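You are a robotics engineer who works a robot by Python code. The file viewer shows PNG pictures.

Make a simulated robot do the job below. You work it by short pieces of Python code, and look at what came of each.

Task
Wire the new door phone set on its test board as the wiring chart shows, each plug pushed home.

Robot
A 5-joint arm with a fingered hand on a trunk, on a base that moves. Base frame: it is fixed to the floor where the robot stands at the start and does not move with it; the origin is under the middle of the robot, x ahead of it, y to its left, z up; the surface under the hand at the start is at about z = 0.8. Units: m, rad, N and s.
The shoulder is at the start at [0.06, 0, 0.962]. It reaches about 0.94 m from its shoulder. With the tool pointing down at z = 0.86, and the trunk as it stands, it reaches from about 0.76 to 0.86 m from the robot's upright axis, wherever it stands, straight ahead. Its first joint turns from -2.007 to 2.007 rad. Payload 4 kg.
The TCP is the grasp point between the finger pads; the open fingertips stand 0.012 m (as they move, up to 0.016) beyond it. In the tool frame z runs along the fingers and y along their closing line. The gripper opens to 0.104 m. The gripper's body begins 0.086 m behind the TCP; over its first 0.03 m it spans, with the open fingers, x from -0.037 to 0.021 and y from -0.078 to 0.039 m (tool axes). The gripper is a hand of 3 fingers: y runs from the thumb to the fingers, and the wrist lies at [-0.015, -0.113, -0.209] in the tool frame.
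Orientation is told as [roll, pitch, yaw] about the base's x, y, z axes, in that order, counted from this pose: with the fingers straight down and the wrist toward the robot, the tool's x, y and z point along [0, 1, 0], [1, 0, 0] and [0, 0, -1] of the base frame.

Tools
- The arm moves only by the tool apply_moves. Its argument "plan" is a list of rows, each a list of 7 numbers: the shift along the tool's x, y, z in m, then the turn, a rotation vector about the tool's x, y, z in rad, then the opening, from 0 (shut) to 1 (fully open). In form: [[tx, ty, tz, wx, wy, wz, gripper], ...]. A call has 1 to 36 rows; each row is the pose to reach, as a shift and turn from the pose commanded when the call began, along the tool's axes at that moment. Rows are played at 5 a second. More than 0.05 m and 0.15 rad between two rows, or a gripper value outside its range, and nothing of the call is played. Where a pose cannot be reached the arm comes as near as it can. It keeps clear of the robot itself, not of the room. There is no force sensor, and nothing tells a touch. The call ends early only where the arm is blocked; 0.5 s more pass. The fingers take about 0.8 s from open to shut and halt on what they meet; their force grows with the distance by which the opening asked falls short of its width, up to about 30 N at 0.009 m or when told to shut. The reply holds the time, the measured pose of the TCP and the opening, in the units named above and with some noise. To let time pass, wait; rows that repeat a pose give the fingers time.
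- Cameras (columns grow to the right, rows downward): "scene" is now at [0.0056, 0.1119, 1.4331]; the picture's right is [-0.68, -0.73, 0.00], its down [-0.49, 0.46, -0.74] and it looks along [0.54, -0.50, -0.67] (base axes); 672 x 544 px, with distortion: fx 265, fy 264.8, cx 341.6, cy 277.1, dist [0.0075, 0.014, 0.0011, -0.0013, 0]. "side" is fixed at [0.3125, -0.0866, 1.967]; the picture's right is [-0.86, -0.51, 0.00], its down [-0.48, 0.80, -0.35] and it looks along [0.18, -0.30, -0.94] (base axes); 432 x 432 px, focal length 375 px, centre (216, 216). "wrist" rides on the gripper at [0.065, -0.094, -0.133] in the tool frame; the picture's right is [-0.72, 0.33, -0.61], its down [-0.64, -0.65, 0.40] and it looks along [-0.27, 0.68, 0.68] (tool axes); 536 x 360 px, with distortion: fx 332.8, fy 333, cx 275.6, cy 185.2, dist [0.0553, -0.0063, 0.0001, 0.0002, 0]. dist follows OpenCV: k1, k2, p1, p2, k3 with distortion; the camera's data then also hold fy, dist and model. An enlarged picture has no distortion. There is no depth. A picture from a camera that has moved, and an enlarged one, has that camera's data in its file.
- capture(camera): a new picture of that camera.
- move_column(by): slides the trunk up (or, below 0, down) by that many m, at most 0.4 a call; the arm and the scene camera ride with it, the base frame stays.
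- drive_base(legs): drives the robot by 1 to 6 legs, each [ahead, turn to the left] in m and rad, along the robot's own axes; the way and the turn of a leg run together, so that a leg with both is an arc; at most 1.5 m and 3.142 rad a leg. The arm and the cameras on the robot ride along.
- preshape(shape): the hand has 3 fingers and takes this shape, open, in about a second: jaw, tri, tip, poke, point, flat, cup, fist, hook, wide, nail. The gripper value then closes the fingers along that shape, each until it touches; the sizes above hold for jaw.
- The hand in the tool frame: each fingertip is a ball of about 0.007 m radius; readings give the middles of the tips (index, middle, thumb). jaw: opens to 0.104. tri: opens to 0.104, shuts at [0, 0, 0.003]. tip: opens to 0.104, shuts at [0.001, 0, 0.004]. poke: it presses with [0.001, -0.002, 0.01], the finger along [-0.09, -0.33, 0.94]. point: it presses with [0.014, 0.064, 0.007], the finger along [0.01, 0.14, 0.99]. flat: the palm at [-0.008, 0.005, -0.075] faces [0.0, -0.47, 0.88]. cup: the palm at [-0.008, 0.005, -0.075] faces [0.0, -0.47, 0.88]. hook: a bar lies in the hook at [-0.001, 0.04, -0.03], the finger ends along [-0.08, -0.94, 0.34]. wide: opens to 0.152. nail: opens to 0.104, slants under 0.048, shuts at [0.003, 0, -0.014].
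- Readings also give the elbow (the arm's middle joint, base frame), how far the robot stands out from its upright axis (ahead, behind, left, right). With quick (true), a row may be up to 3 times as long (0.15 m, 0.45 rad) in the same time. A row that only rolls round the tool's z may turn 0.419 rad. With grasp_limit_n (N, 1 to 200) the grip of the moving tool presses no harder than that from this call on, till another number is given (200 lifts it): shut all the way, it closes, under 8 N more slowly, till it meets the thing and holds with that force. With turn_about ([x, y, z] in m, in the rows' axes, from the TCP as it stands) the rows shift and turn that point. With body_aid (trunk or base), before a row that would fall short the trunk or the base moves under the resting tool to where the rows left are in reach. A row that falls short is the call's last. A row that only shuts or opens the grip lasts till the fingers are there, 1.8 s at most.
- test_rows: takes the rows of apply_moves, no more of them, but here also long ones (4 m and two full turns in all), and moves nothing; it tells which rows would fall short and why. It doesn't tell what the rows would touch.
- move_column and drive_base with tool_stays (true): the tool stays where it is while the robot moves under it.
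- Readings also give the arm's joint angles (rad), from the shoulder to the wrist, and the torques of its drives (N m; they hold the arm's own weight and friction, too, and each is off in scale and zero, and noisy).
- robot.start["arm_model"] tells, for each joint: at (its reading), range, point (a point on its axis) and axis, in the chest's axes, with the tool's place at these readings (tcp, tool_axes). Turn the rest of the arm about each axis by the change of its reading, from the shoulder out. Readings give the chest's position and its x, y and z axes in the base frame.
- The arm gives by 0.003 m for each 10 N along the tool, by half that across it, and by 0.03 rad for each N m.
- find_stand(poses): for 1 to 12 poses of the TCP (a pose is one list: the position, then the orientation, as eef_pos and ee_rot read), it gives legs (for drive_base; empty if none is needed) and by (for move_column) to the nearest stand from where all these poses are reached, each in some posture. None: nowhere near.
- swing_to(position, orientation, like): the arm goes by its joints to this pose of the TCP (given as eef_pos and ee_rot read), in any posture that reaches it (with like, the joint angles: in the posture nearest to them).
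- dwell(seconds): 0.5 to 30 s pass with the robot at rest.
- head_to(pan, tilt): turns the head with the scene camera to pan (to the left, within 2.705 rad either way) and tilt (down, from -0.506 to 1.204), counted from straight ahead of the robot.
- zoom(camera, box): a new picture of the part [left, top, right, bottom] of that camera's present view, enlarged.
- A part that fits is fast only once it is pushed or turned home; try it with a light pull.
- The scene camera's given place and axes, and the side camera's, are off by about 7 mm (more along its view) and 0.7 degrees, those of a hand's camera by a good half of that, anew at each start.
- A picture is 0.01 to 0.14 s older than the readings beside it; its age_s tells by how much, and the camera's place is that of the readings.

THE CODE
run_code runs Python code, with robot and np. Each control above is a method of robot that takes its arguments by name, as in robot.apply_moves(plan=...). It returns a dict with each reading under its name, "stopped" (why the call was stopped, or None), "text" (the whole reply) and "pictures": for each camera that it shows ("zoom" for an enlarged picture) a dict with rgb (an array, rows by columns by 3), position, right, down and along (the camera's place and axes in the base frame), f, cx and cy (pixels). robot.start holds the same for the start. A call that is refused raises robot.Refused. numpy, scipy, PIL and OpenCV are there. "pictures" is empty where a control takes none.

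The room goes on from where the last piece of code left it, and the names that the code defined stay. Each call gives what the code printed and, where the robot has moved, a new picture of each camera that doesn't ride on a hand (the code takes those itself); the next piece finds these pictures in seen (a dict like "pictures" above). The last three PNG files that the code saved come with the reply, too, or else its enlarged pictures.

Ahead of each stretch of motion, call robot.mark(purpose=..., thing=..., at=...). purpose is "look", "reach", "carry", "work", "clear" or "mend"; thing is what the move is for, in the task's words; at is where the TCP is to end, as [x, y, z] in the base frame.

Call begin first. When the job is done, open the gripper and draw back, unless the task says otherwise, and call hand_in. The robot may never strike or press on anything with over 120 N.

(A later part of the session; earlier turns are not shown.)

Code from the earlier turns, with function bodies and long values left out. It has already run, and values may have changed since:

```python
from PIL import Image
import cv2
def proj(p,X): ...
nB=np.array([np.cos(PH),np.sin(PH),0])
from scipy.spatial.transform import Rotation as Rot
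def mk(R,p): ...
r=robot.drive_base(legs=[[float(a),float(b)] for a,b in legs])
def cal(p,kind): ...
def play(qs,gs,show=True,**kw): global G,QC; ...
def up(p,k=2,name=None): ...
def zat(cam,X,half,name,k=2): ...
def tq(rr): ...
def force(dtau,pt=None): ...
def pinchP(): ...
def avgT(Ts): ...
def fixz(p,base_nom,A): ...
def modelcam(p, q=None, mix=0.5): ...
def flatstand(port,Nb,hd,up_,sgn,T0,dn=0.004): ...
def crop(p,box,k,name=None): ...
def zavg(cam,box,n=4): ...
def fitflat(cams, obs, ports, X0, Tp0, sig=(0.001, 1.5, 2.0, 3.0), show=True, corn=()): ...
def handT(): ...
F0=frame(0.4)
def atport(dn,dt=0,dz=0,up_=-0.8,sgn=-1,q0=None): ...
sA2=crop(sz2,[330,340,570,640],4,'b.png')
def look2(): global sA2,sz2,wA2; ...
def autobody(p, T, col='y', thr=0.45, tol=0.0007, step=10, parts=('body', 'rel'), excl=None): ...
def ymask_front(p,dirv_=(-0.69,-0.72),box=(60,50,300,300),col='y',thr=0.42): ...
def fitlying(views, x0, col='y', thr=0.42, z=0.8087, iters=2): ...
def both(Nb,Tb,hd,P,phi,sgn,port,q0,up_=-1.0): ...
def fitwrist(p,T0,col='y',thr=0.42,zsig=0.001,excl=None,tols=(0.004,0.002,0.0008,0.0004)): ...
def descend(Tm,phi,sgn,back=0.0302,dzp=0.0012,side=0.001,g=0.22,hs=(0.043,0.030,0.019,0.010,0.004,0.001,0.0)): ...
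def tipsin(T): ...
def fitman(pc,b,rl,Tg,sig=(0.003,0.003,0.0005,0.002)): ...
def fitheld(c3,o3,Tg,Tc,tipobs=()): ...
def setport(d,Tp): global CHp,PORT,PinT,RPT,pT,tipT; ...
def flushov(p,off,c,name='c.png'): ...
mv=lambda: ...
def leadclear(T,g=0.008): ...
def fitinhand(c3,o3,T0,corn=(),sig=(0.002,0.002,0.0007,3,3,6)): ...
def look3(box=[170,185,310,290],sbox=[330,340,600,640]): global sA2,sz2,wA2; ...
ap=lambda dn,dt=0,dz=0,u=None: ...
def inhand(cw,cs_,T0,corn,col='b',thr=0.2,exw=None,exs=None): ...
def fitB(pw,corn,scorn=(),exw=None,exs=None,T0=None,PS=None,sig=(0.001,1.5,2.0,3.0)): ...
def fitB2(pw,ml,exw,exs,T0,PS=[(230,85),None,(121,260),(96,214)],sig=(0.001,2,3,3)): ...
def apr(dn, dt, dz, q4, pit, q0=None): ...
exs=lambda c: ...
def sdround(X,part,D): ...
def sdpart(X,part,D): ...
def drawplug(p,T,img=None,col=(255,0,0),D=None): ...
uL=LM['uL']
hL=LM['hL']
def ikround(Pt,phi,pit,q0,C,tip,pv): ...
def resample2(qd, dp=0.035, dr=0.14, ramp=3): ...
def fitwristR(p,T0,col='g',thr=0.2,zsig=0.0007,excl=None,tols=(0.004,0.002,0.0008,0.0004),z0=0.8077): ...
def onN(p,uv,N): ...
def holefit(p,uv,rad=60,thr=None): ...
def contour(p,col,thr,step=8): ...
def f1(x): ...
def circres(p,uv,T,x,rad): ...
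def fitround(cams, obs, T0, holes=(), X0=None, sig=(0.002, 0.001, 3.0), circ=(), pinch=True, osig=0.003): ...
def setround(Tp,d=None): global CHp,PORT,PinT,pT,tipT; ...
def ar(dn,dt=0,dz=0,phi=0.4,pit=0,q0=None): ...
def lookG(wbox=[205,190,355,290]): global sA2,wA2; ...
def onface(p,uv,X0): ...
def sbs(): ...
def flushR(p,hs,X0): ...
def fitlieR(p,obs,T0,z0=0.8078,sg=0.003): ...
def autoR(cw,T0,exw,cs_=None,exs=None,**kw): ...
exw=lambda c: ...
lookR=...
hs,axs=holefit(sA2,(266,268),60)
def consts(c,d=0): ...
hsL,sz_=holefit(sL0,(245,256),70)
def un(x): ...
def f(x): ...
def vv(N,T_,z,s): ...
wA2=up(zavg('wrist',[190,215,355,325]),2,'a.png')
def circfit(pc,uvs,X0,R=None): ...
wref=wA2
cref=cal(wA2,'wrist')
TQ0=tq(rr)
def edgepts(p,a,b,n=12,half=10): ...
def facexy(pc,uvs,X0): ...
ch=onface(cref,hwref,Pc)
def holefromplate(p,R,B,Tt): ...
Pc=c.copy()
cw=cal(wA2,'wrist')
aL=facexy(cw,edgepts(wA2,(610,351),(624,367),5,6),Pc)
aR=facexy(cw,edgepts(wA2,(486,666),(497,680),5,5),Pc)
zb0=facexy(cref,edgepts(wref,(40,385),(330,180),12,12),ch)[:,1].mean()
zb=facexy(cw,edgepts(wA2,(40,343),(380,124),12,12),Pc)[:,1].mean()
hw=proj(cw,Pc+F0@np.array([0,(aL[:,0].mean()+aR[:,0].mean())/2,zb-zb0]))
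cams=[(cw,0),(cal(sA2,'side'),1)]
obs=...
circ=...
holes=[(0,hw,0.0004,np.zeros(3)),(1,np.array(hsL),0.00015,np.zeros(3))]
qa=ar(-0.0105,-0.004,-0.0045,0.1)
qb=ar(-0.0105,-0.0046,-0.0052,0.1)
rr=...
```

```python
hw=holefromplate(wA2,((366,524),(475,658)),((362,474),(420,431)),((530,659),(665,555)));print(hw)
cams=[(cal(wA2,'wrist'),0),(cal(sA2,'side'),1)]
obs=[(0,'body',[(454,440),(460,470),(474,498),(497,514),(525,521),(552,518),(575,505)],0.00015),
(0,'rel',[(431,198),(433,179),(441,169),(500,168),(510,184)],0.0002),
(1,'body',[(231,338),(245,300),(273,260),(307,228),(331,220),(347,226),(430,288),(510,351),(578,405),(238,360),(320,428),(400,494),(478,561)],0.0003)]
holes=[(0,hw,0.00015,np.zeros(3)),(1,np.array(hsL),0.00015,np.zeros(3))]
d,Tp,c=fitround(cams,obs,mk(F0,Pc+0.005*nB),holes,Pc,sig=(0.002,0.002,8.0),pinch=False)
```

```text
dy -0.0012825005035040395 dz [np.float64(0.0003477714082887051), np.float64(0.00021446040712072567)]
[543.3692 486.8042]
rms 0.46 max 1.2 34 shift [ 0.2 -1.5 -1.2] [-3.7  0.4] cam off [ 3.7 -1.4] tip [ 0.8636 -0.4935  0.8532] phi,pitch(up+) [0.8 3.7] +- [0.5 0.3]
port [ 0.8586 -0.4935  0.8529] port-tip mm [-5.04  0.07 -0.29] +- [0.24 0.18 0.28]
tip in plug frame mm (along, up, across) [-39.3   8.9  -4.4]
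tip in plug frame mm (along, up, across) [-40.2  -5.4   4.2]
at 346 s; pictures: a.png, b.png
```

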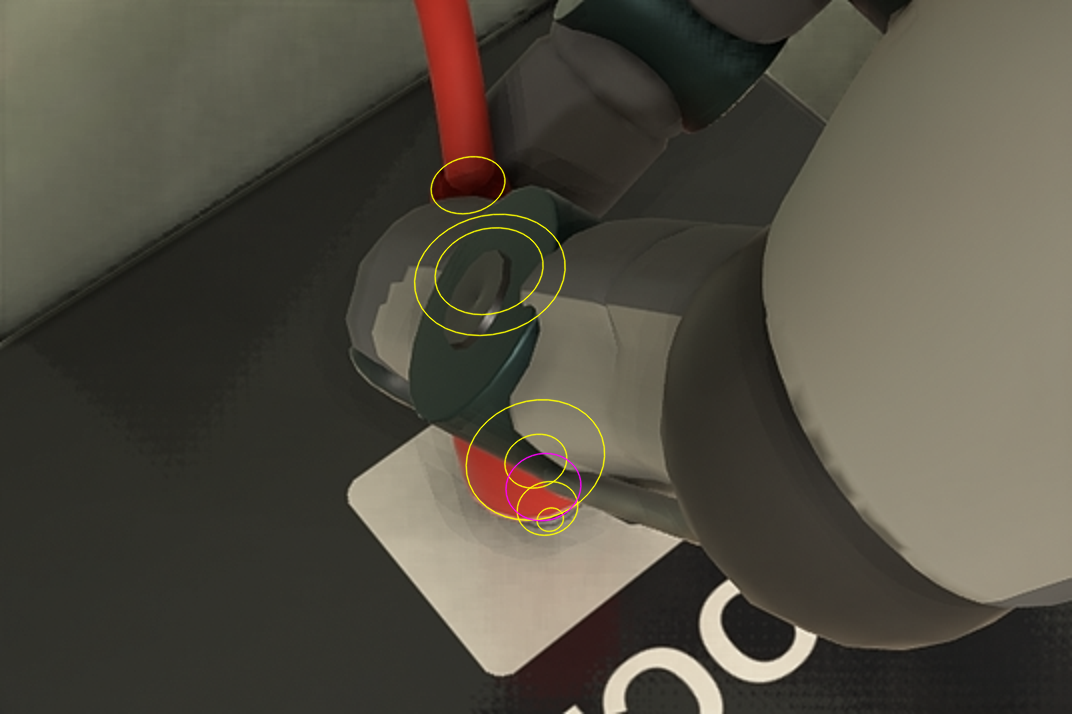

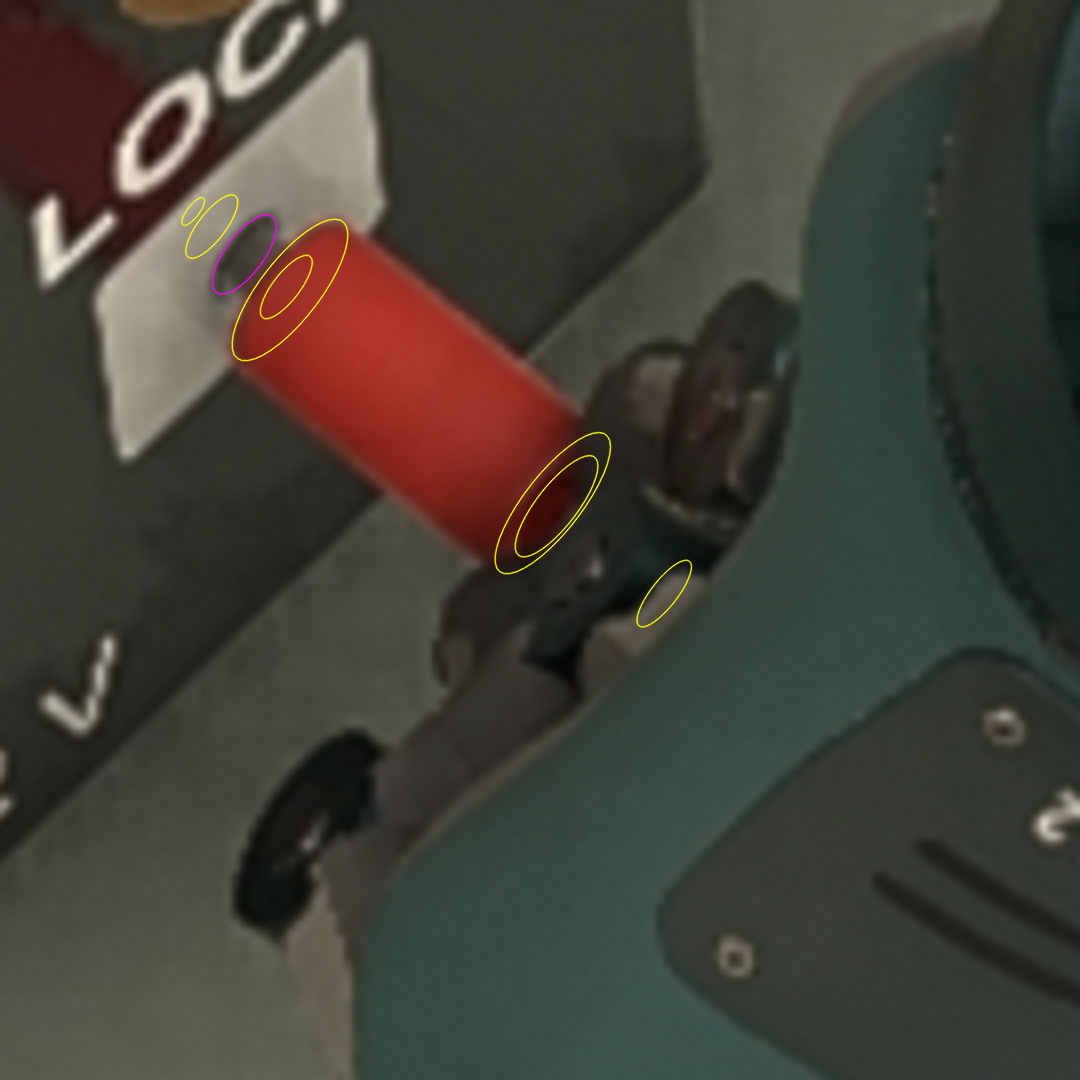

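```python
rr=play([ar(-0.0028,-0.002,-0.002,0.1),ar(-0.002,-0.002,-0.0009,0.1),ar(-0.0005,-0.002,-0.0006,0.1),ar(0.001,-0.002,-0.0005,0.1),ar(0.0025,-0.002,-0.0004,0.1)],0.0,grasp_limit_n=11)
print(r['fingertips'],force(tq(rr)-TQ0))
lookR([190,215,355,325],[330,330,600,600]);WP=wA2
```

```text
t 347.2 stopped None NT [ 0.8267 -0.4912  0.8558] w 0.0096 tips [[0.0014, 0.0099, 0.0024], [-0.0079, -0.0031, -0.0578], [0.0036, -0.006, 0.0025]] q [ 1.175  1.007  0.974  0.541 -1.679] tq [  2.45 -21.51  -9.75  -2.1   -0.57] chest z 1.0126 
 q err [-0.0003 -0.0109  0.0226 -0.0046  0.0047]
[[0.0014, 0.0099, 0.0024], [-0.0079, -0.0031, -0.0578], [0.0036, -0.006, 0.0025]] [-9.6529  0.1469  0.3621]
at 347 s; pictures: scene, side, a.png, b.png
```

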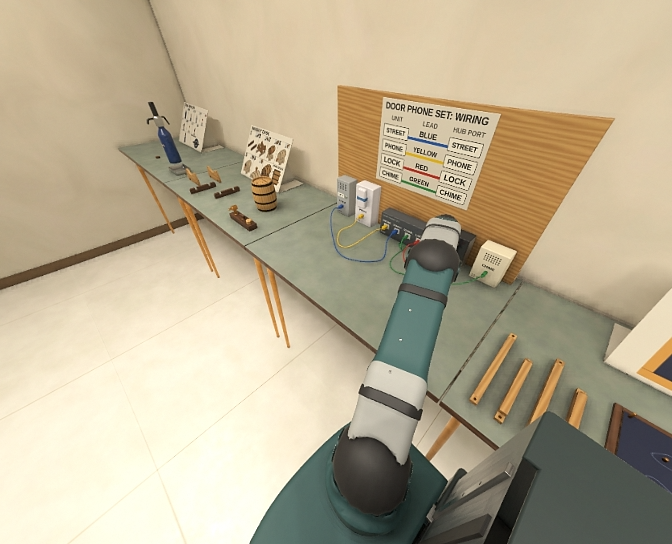

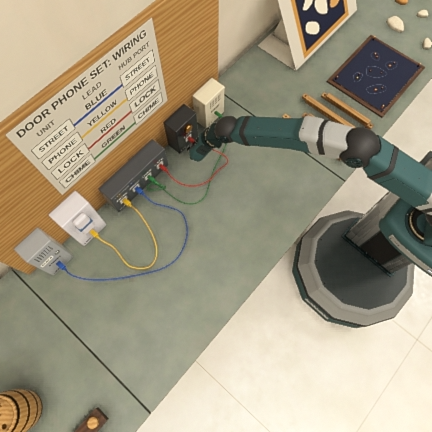

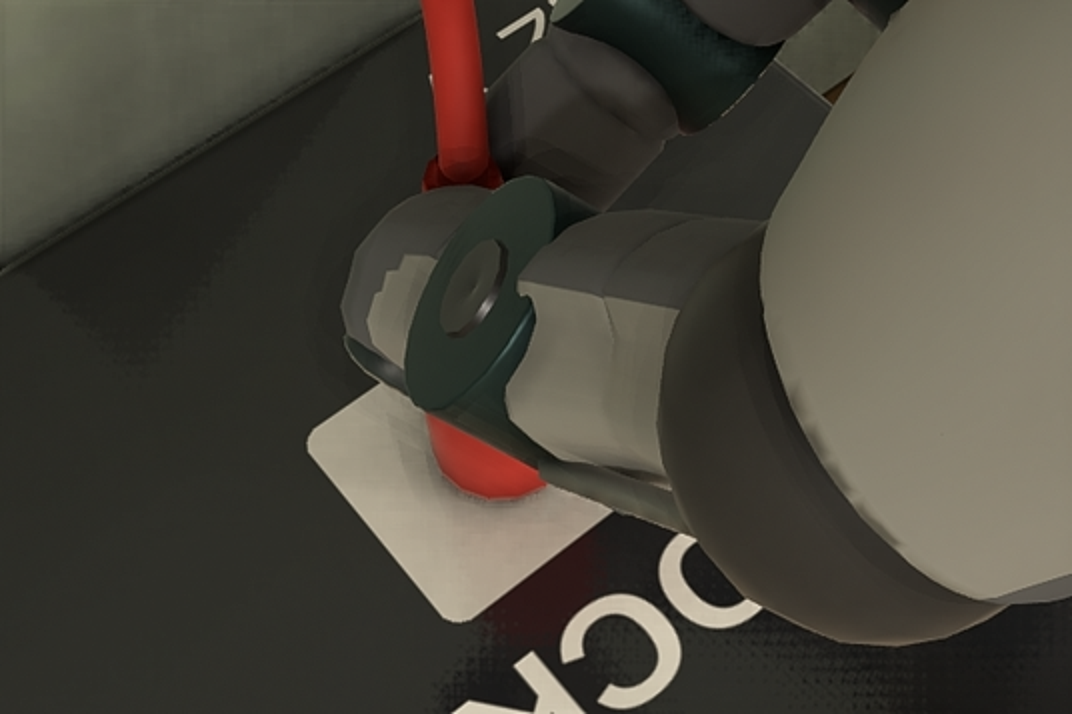

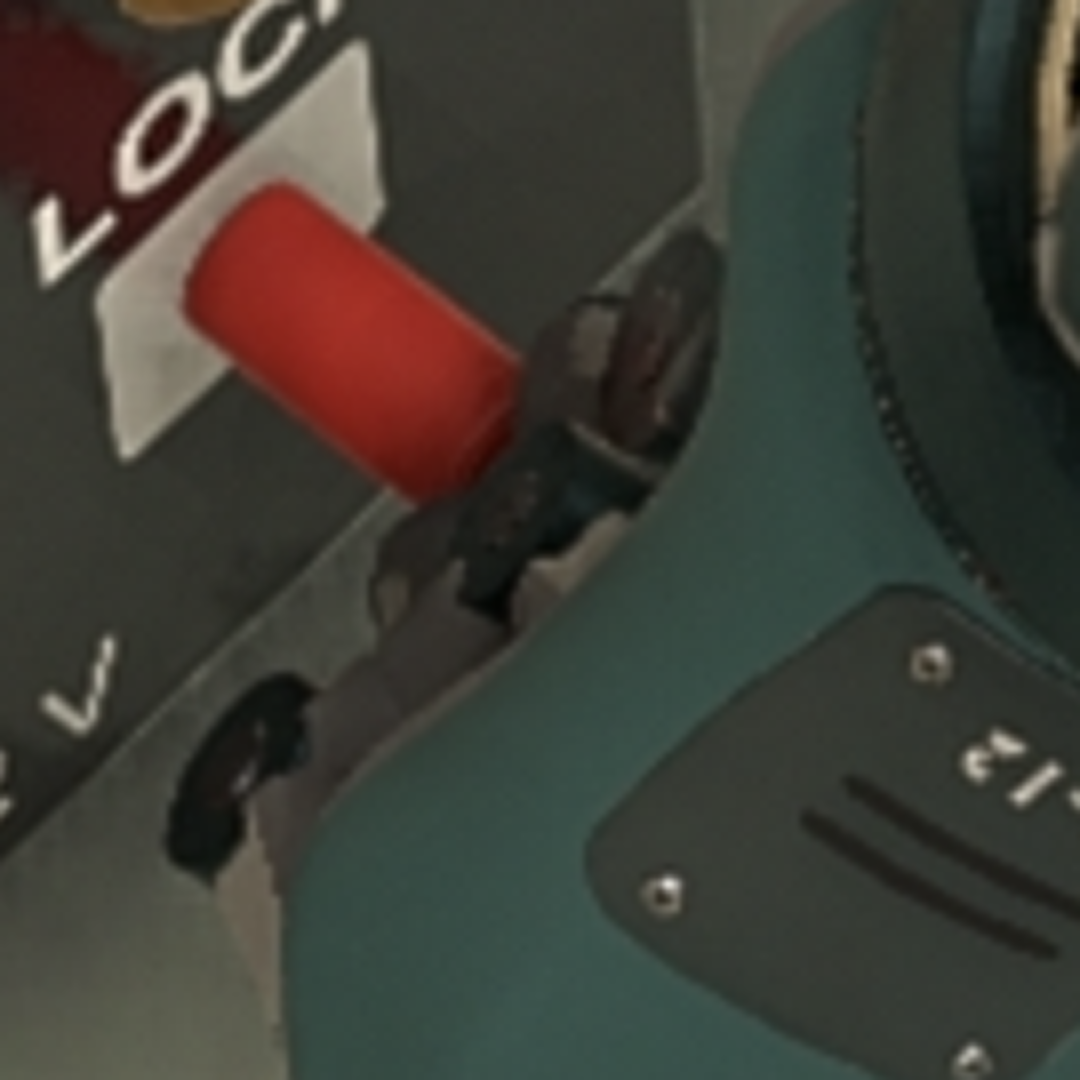

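```python
sprev=sA2['rgb'].copy()
rr=play([ar(0.0042,-0.002,-0.0003,0.1),ar(0.0058,-0.002,-0.0002,0.1),ar(0.007,-0.002,-0.0002,0.1)],0.0,grasp_limit_n=13)
print(r['fingertips'],force(tq(rr)-TQ0))
lookR([190,215,355,325],[330,330,600,600]);WP=wA2
im=flushR(sA2,hsL,uL)
Image.fromarray(np.hstack([sprev[80:580,80:580],sA2['rgb'][80:580,80:580],im[80:580,80:580]])).save('b.png')
```

```text
t 348.3 stopped None NT [ 0.8302 -0.4899  0.8568] w 0.0078 tips [[0.0018, 0.0096, 0.003], [-0.0082, -0.0028, -0.0559], [0.0037, -0.0076, 0.0016]] q [ 1.175  1.019  0.949  0.555 -1.679] tq [  4.23 -22.13  -9.84  -3.1   -0.71] chest z 1.0134 
 q err [-0.0022 -0.0172  0.033  -0.0083  0.0071]
[[0.0018, 0.0096, 0.003], [-0.0082, -0.0028, -0.0559], [0.0037, -0.0076, 0.0016]] [-14.9204   0.8933   1.5181]
at 348 s; pictures: scene, side, a.png, b.png
```

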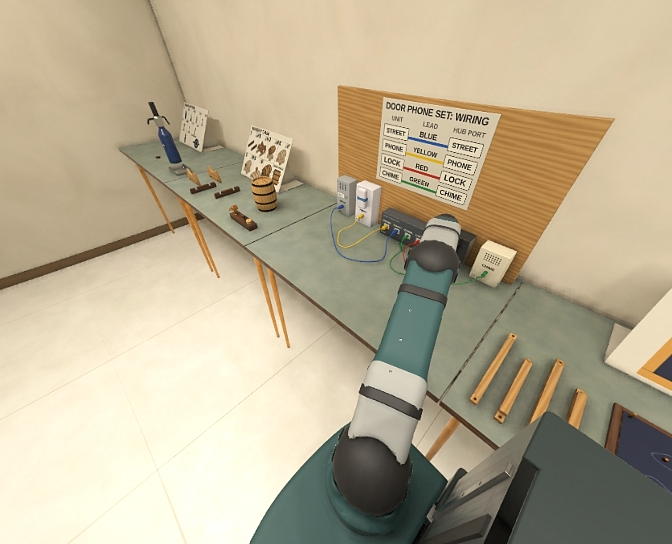

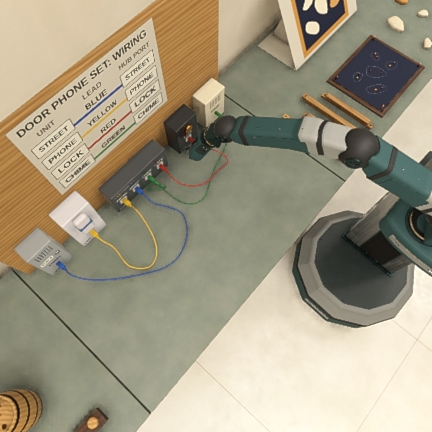

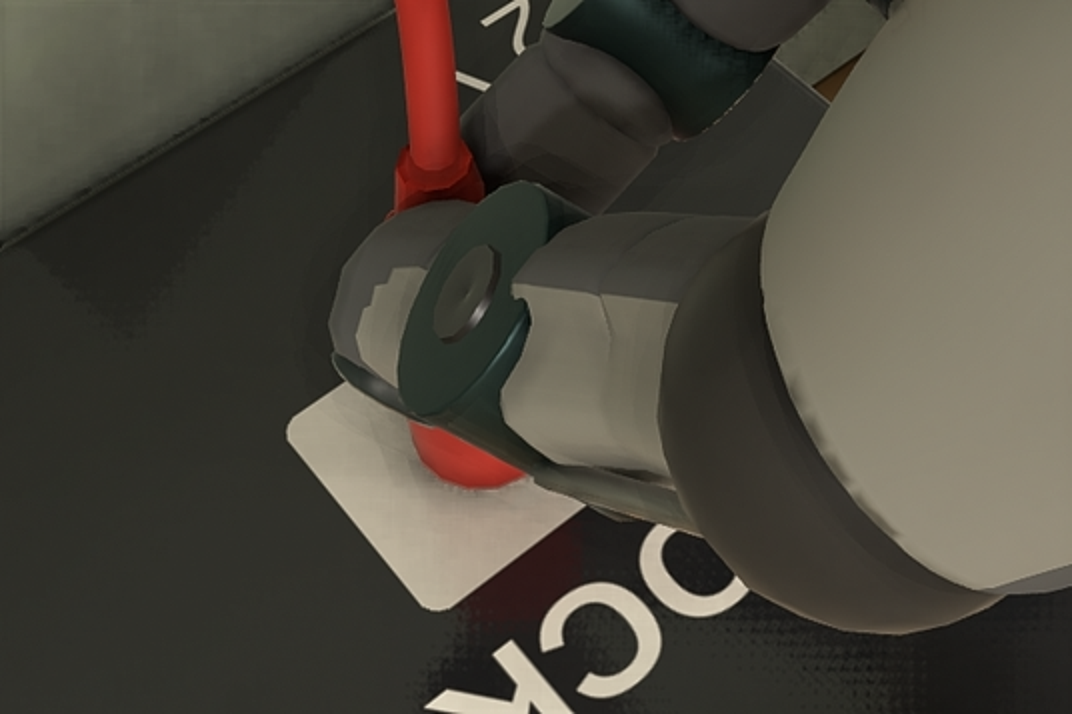

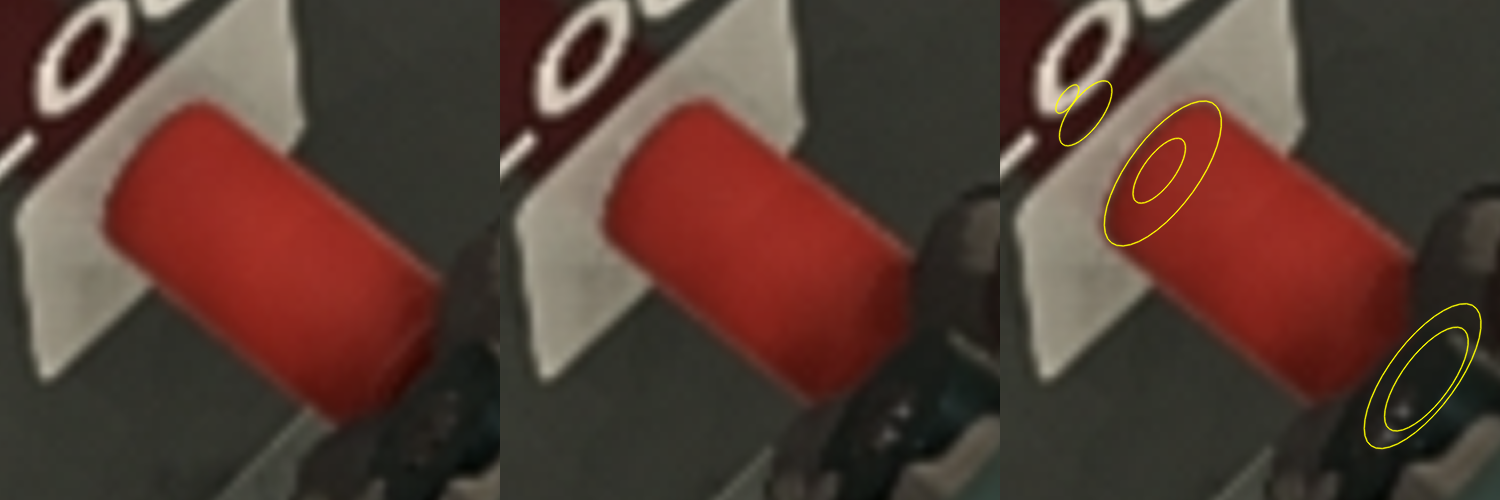

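```python
robot.mark(purpose='work',thing='light pull on red plug in the LOCK unit port',at=list(map(float,pinchP()-0.012*nB)))
sprev=sA2['rgb'].copy()
rr=play([ar(0.003,-0.002,-0.0005,0.1),ar(-0.001,-0.002,-0.0008,0.1),ar(-0.004,-0.002,-0.001,0.1),ar(-0.0065,-0.002,-0.0012,0.1)],0.0,grasp_limit_n=7)
print(r['fingertips'],force(tq(rr)-TQ0))
lookR([190,215,355,325],[330,330,600,600]);WP=wA2
im=flushR(sA2,hsL,uL)
Image.fromarray(np.hstack([sprev[80:580,80:580],sA2['rgb'][80:580,80:580],im[80:580,80:580]])).save('b.png')
wv=up(zavg('wrist',[0,0,536,360],1),2,'c.png')
```

```text
t 349.4 stopped None NT [ 0.8219 -0.4924  0.8552] w 0.007 tips [[0.0003, 0.0094, 0.0028], [-0.0073, -0.0031, -0.0542], [0.0009, -0.0059, 0.0021]] q [ 1.173  0.983  1.026  0.506 -1.679] tq [  0.25 -18.34  -4.75   0.12  -0.15] chest z 1.0123 
 q err [ 0.0015 -0.0012  0.0081 -0.0058 -0.    ]
[[0.0003, 0.0094, 0.0028], [-0.0073, -0.0031, -0.0542], [0.0009, -0.0059, 0.0021]] [0.9563 0.4924 3.2582]
at 349 s; pictures: scene, side, a.png, b.png, c.png
```

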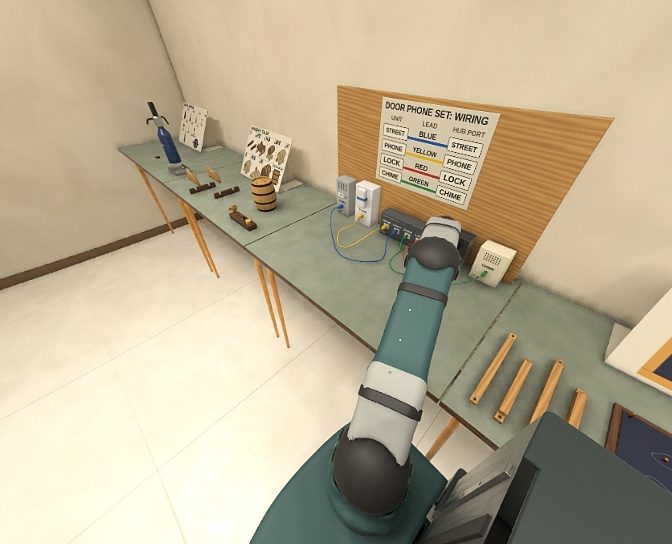

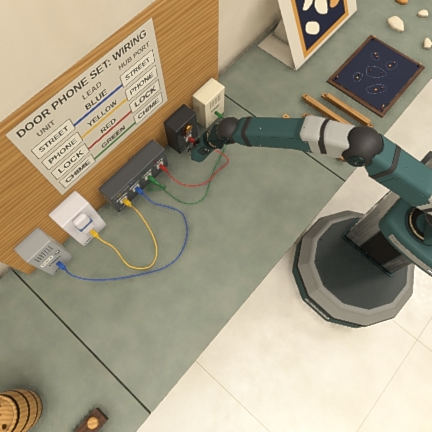

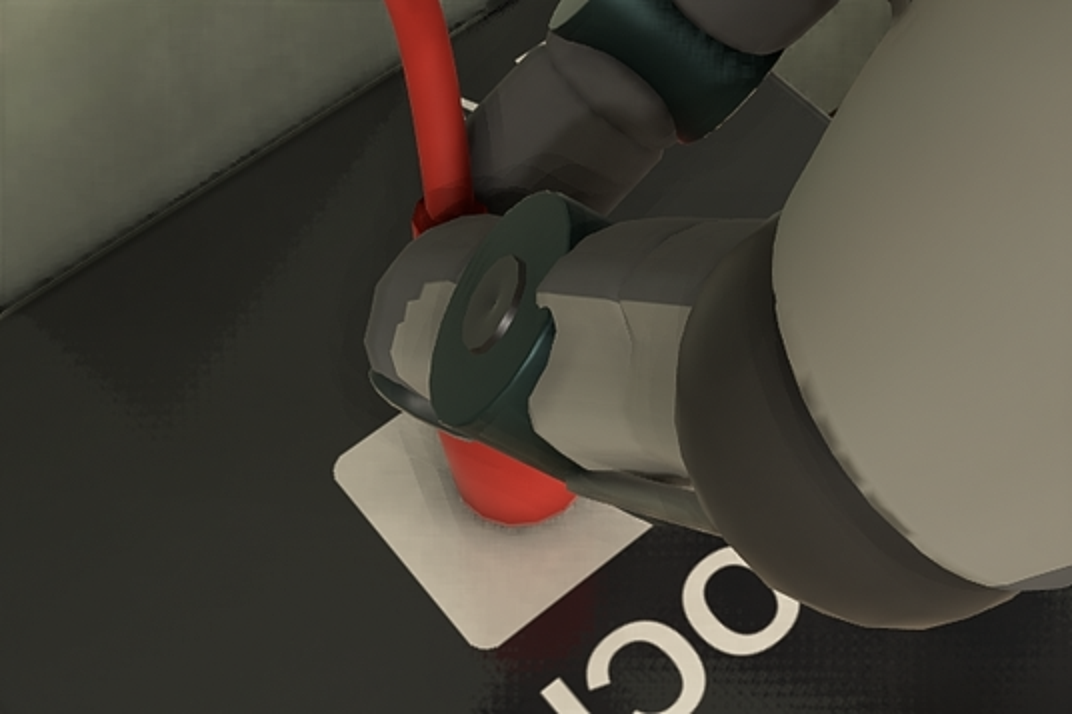

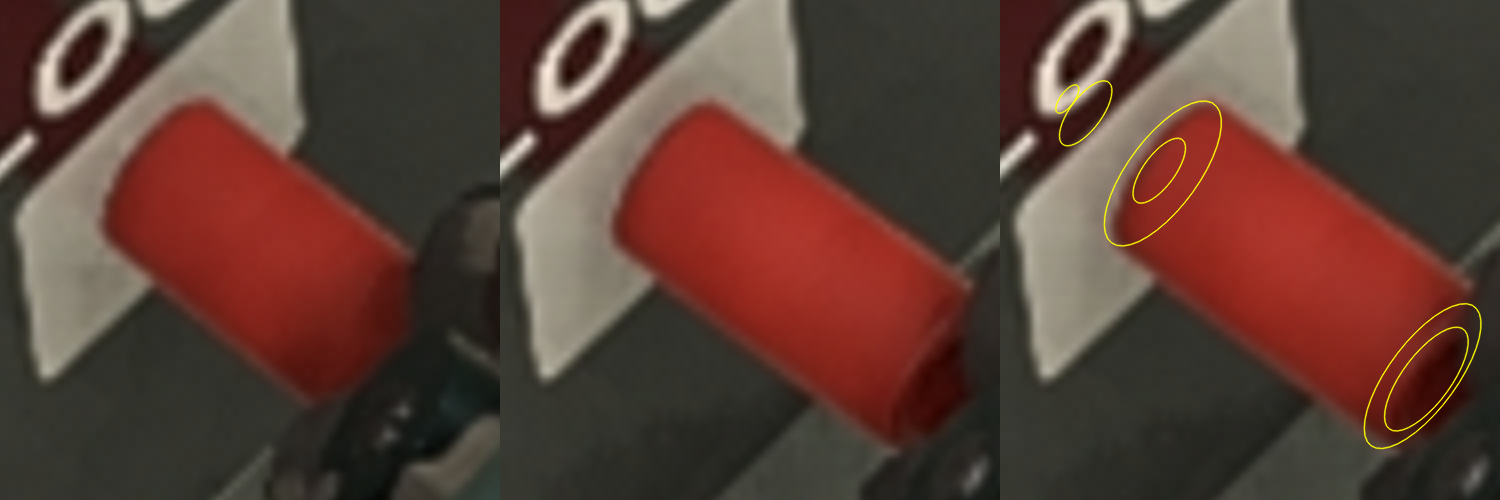

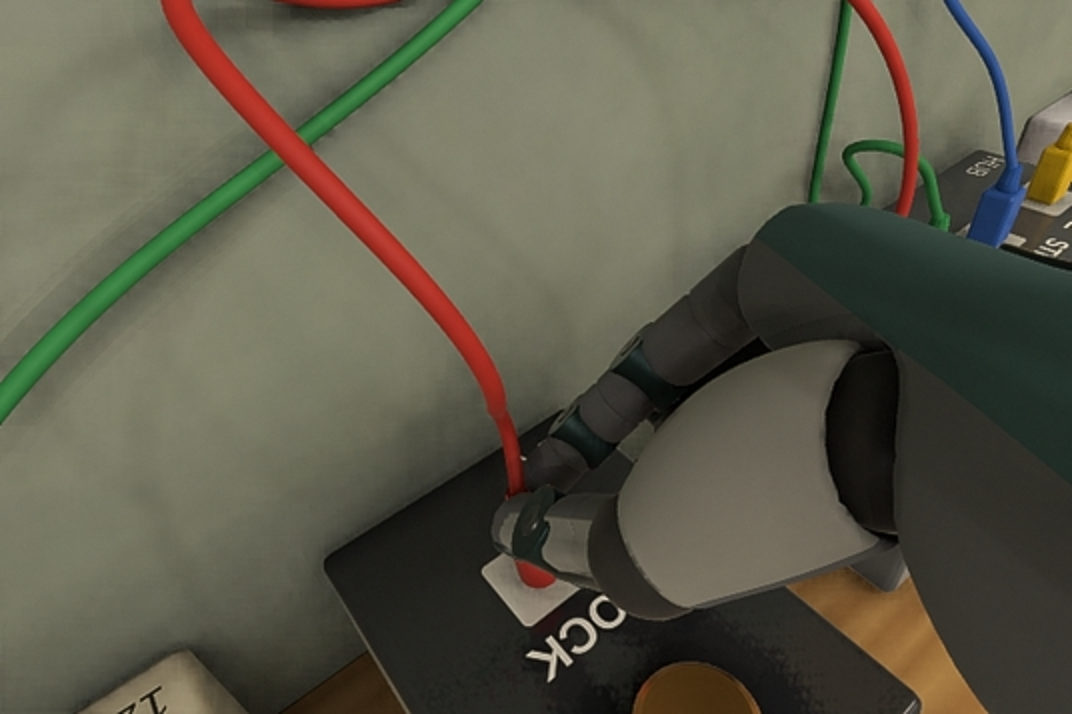

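```python
hw=holefromplate(wA2,((351,498),(460,632)),((347,449),(395,416)),((515,632),(635,537)));print(hw)
cams=[(cal(wA2,'wrist'),0),(cal(sA2,'side'),1)]
Image.fromarray(sA2['rgb']).save('c.png')
from scipy.ndimage import map_coordinates
def rededge(p,c0,angs,r0,r1):
    im=p['rgb'].astype(np.float32);red=cv2.GaussianBlur(im[...,0]-0.5*(im[...,1]+im[...,2]),(0,0),1.0);out=[]
    for a in np.radians(angs):
        rs=np.arange(r0,r1,0.2);v=map_coordinates(red,[c0[1]+rs*np.sin(a)-0.5,c0[0]+rs*np.cos(a)-0.5],order=1);m=0.5*(v[:25].mean()+v[-15:].mean());i=np.argmax(v<m);out.append((c0[0]+rs[i]*np.cos(a),c0[1]+rs[i]*np.sin(a)))
    return out
us=rededge(sA2,(290,290),np.arange(90,361,10),30,170)+rededge(sA2,(400,385),[95,110,130,290,310,330],30,150)
uw=rededge(wA2,(510,480),[20,40,60,80,100,120,140,160,180,200],15,90)
obs=[(0,'body',uw,0.00015),(0,'rel',[(413,235),(413,212),(421,200)],0.0002),(1,'body',us,0.0003)]
holes=[(0,hw,0.00015,np.zeros(3)),(1,np.array(hsL),0.00015,np.zeros(3))]
d,Tp,c=fitround(cams,obs,mk(F0,Pc+0.009*nB),holes,Pc,sig=(0.002,0.002,8.0),pinch=False)
pp=dict(sA2);pp['rgb']=sprev
up_=rededge(pp,(290,290),np.arange(90,361,10),30,170)
print(np.round([np.hypot(a[0]-290,a[1]-290)-np.hypot(b[0]-290,b[1]-290) for a,b in zip(us,up_)],1))
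```

```text
dy -0.0011039290809854371 dz [np.float64(-0.0014412915406766345), np.float64(-0.001312925660707051)]
[526.8021 463.7708]
rms 0.65 max 1.7 19 shift [ 0.1 -1.9 -2.3] [-3.   3.2] cam off [ 3.4 -0.4] tip [ 0.8675 -0.4927  0.8518] phi,pitch(up+) [3.6 3. ] +- [0.5 0.4]
port [ 0.8589 -0.4932  0.8511] port-tip mm [-8.54 -0.43 -0.75] +- [0.22 0.17 0.25]
tip in plug frame mm (along, up, across) [-42.7   9.5  -0.8]
tip in plug frame mm (along, up, across) [-43.9  -3.3   7.6]
[ -7.   -5.8  -4.6  -4.   -4.2  -3.6  -2.8  -5.2  -9.2 -11.4 -11.  -11.6 -11.8 -10.8 -10.6 -10.8  -9.8  -6.6  -1.6   2.6   3.6   3.4   4.2   4.4
   6.2   8.2  10.2   8.6]
at 349 s; pictures: c.png, a.png, b.png
```

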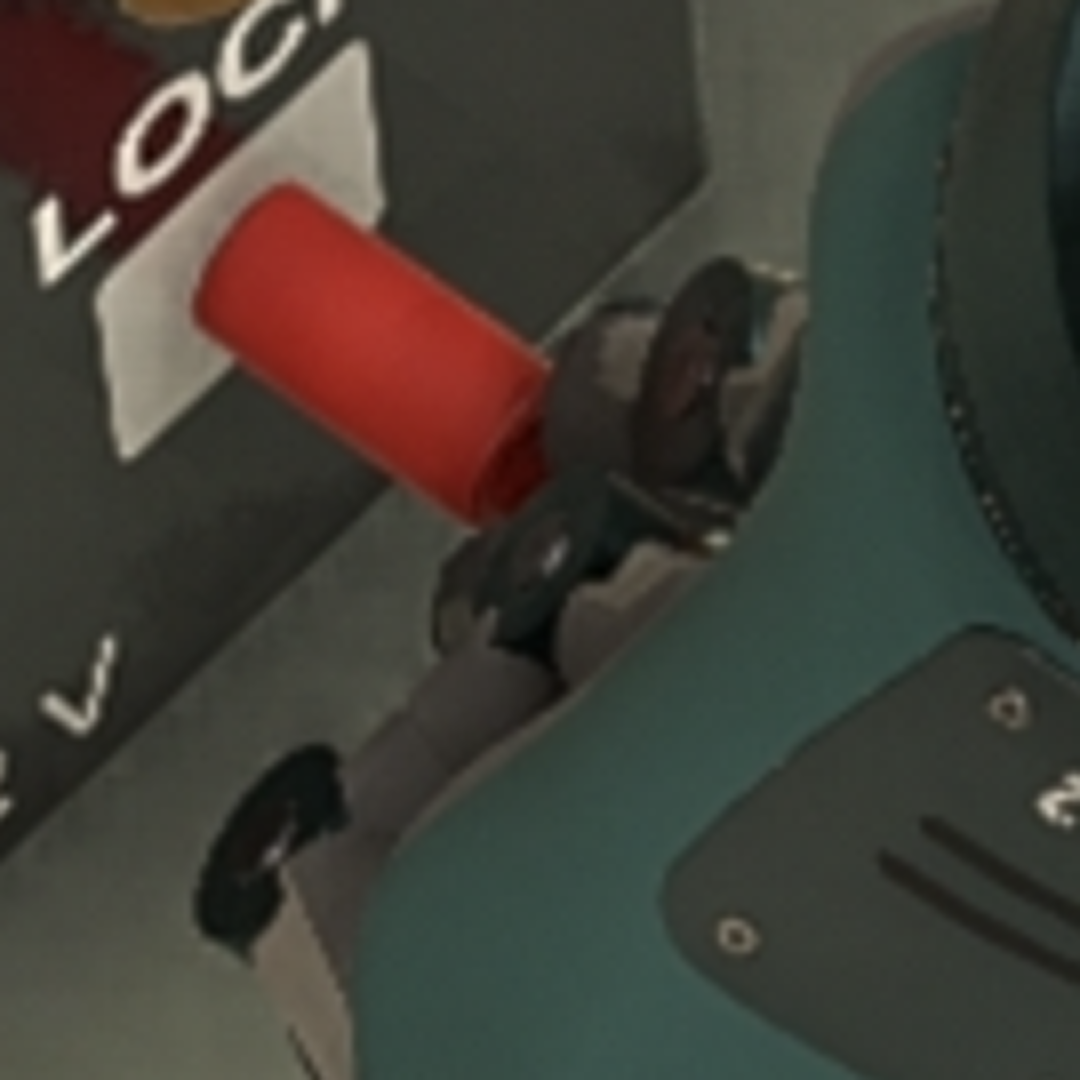

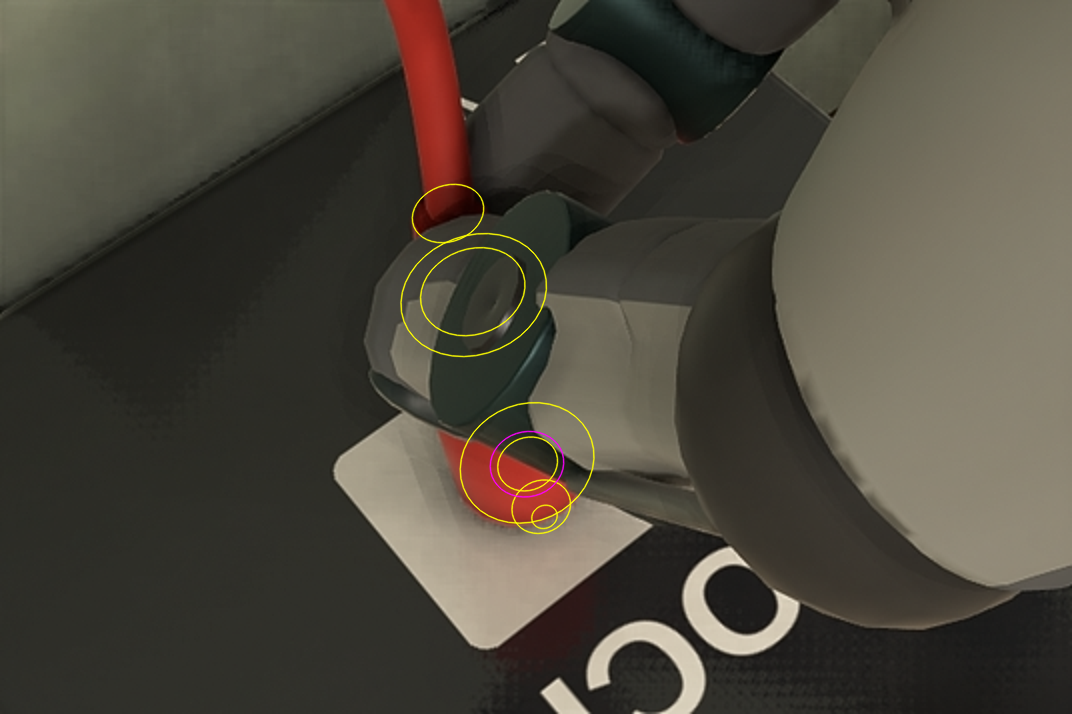

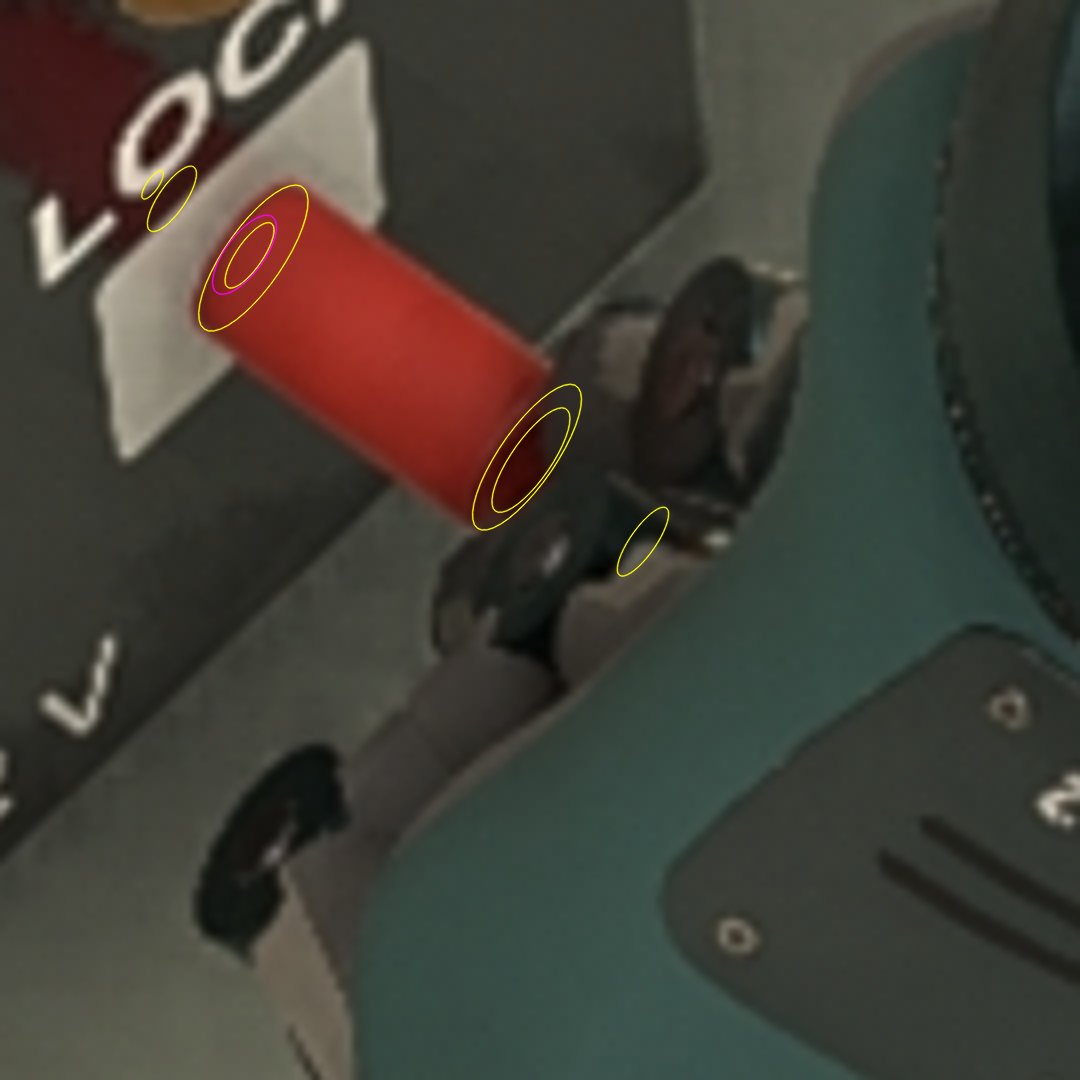

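```python
robot.mark(purpose='clear',thing='let go of red plug in the LOCK unit port',at=list(map(float,pinchP())))
qa=ar(-0.0065,-0.002,-0.0012,0.1)
rr=play([qa]*3,[0.07,0.15,0.22])
print(r['fingertips'],force(tq(rr)-TQ0))
lookR([190,215,355,325],[330,330,600,600]);WP=wA2
im=flushR(sA2,hsL,uL)
Image.fromarray(np.hstack([sprev[80:680,80:680],sA2['rgb'][80:680,80:680],im[80:680,80:680]])).save('b.png')
us=rededge(sA2,(290,290),np.arange(90,361,10),30,170)
print(np.round([np.hypot(a[0]-290,a[1]-290)-np.hypot(b[0]-290,b[1]-290) for a,b in zip(us,up_)],1))
```

```text
t 350.8 stopped None NT [ 0.8218 -0.4918  0.8548] w 0.0227 tips [[-0.0003, 0.0184, 0.0035], [-0.0089, -0.0041, -0.047], [-0.0003, -0.0198, 0.0033]] q [ 1.173  0.983  1.028  0.508 -1.677] tq [ -0.15 -20.49  -6.3   -0.55  -0.25] chest z 1.0123 
 q err [ 0.0015 -0.0012  0.0101 -0.0038  0.002 ]
[[-0.0003, 0.0184, 0.0035], [-0.0089, -0.0041, -0.047], [-0.0003, -0.0198, 0.0033]] [-0.4914 -0.5042  0.9296]
[ -6.   -4.8  -4.2  -3.4  -3.4  -3.   -2.6  -5.   -9.6 -11.6 -10.8 -11.6 -11.6 -11.8 -10.8 -10.2 -10.2  -7.2  -2.    2.2   3.2   3.    3.2   3.8
   5.2   7.2   9.6   7.6]
at 351 s; pictures: scene, side, a.png, b.png
```

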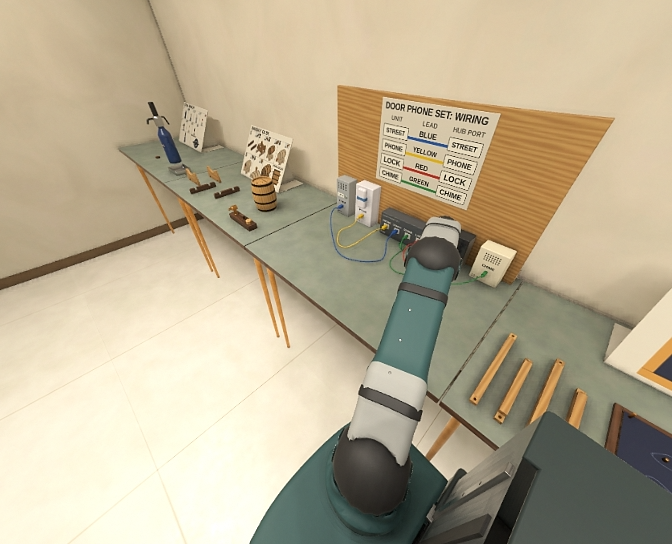

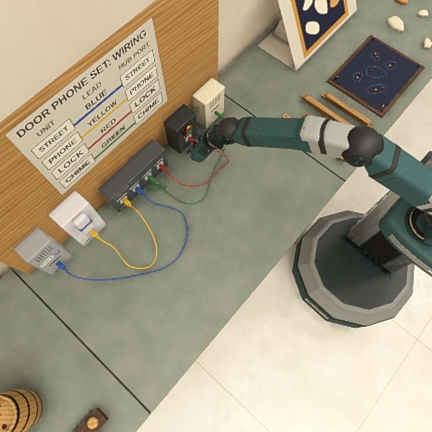

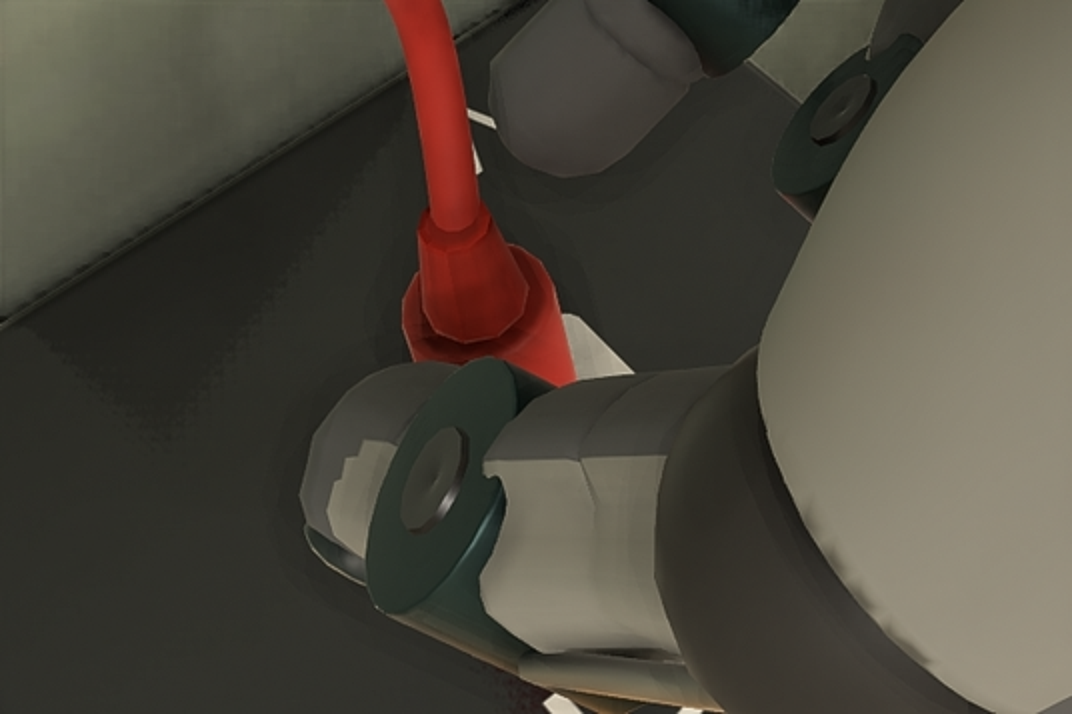

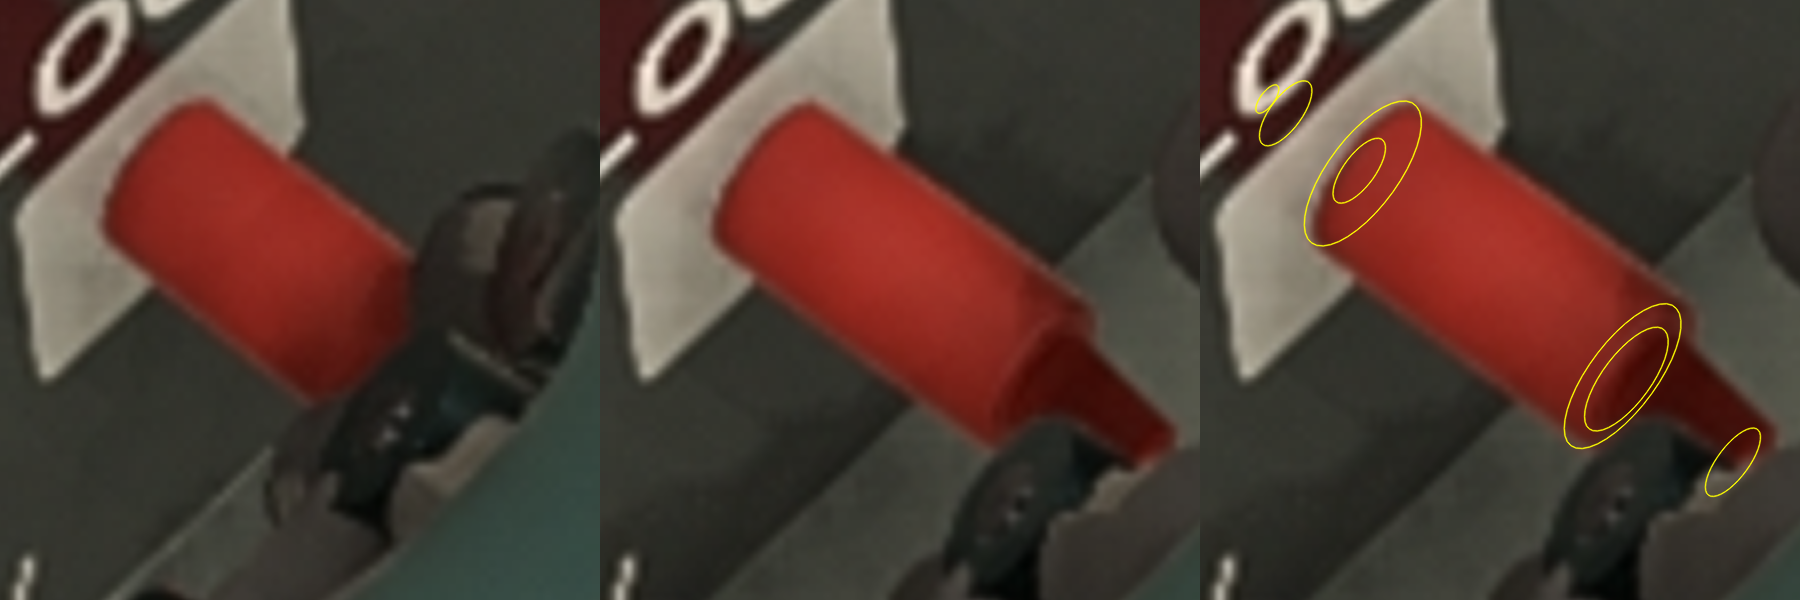

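```python
cw=cal(wA2,'wrist')
aL=facexy(cw,edgepts(wA2,(586,324),(628,367),6,6),Pc);zb=facexy(cw,edgepts(wA2,(40,303),(380,85),12,12),Pc)[:,1].mean()
hw=proj(cw,Pc+F0@np.array([0,aL[:,0].mean()-0.01415+0.0001,zb-zb0]));print(hw)
cams=[(cw,0),(cal(sA2,'side'),1)]
us=rededge(sA2,(290,290),np.arange(90,361,10),30,170)+rededge(sA2,(400,385),[95,110,130,290,310,330],30,150)
obs=[(0,'body',[(417,273),(403,300),(402,326),(412,360),(518,244),(539,257),(554,285),(566,330),(576,378)],0.00015),
(0,'rel',[(417,234),(419,262),(489,207),(502,234),(426,211)],0.00015),(1,'body',us,0.0003)]
circ=[(0,[(424,304),(438,330),(467,342),(500,335),(522,313),(528,286)],-0.035,0.0044,0.0002),(0,[(420,238),(434,249),(456,252),(478,241),(490,220)],-0.0453,0.0029,0.0002)]
holes=[(0,hw,0.0003,np.zeros(3)),(1,np.array(hsL),0.00015,np.zeros(3))]
d,Tp,c=fitround(cams,obs,mk(F0,Pc+0.009*nB),holes,Pc,sig=(0.002,0.002,8.0),circ=circ,pinch=False)
s1=crop(zat('side',hL-0.016*nB,36,None),[330,330,600,600],4);im=flushR(s1,hs,hL);Image.fromarray(np.hstack([s1['rgb'][80:780,80:780],im[80:780,80:780]])).save('c.png')
```

```text
[528.4562 474.0838]
rms 0.69 max 1.9 20 shift [-0.5 -2.  -2.2] [-1.5  2.7] cam off [ 3.9 -0.1] tip [ 0.8669 -0.493   0.8512] phi,pitch(up+) [3.1 1.5] +- [0.5 0.3]
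port [ 0.8583 -0.4933  0.8513] port-tip mm [-8.62 -0.19  0.17] +- [0.26 0.22 0.43]
tip in plug frame mm (along, up, across) [-41.7  17.1  -6.7]
tip in plug frame mm (along, up, across) [-42.6 -15.   14. ]
at 351 s; pictures: a.png, b.png, c.png
```

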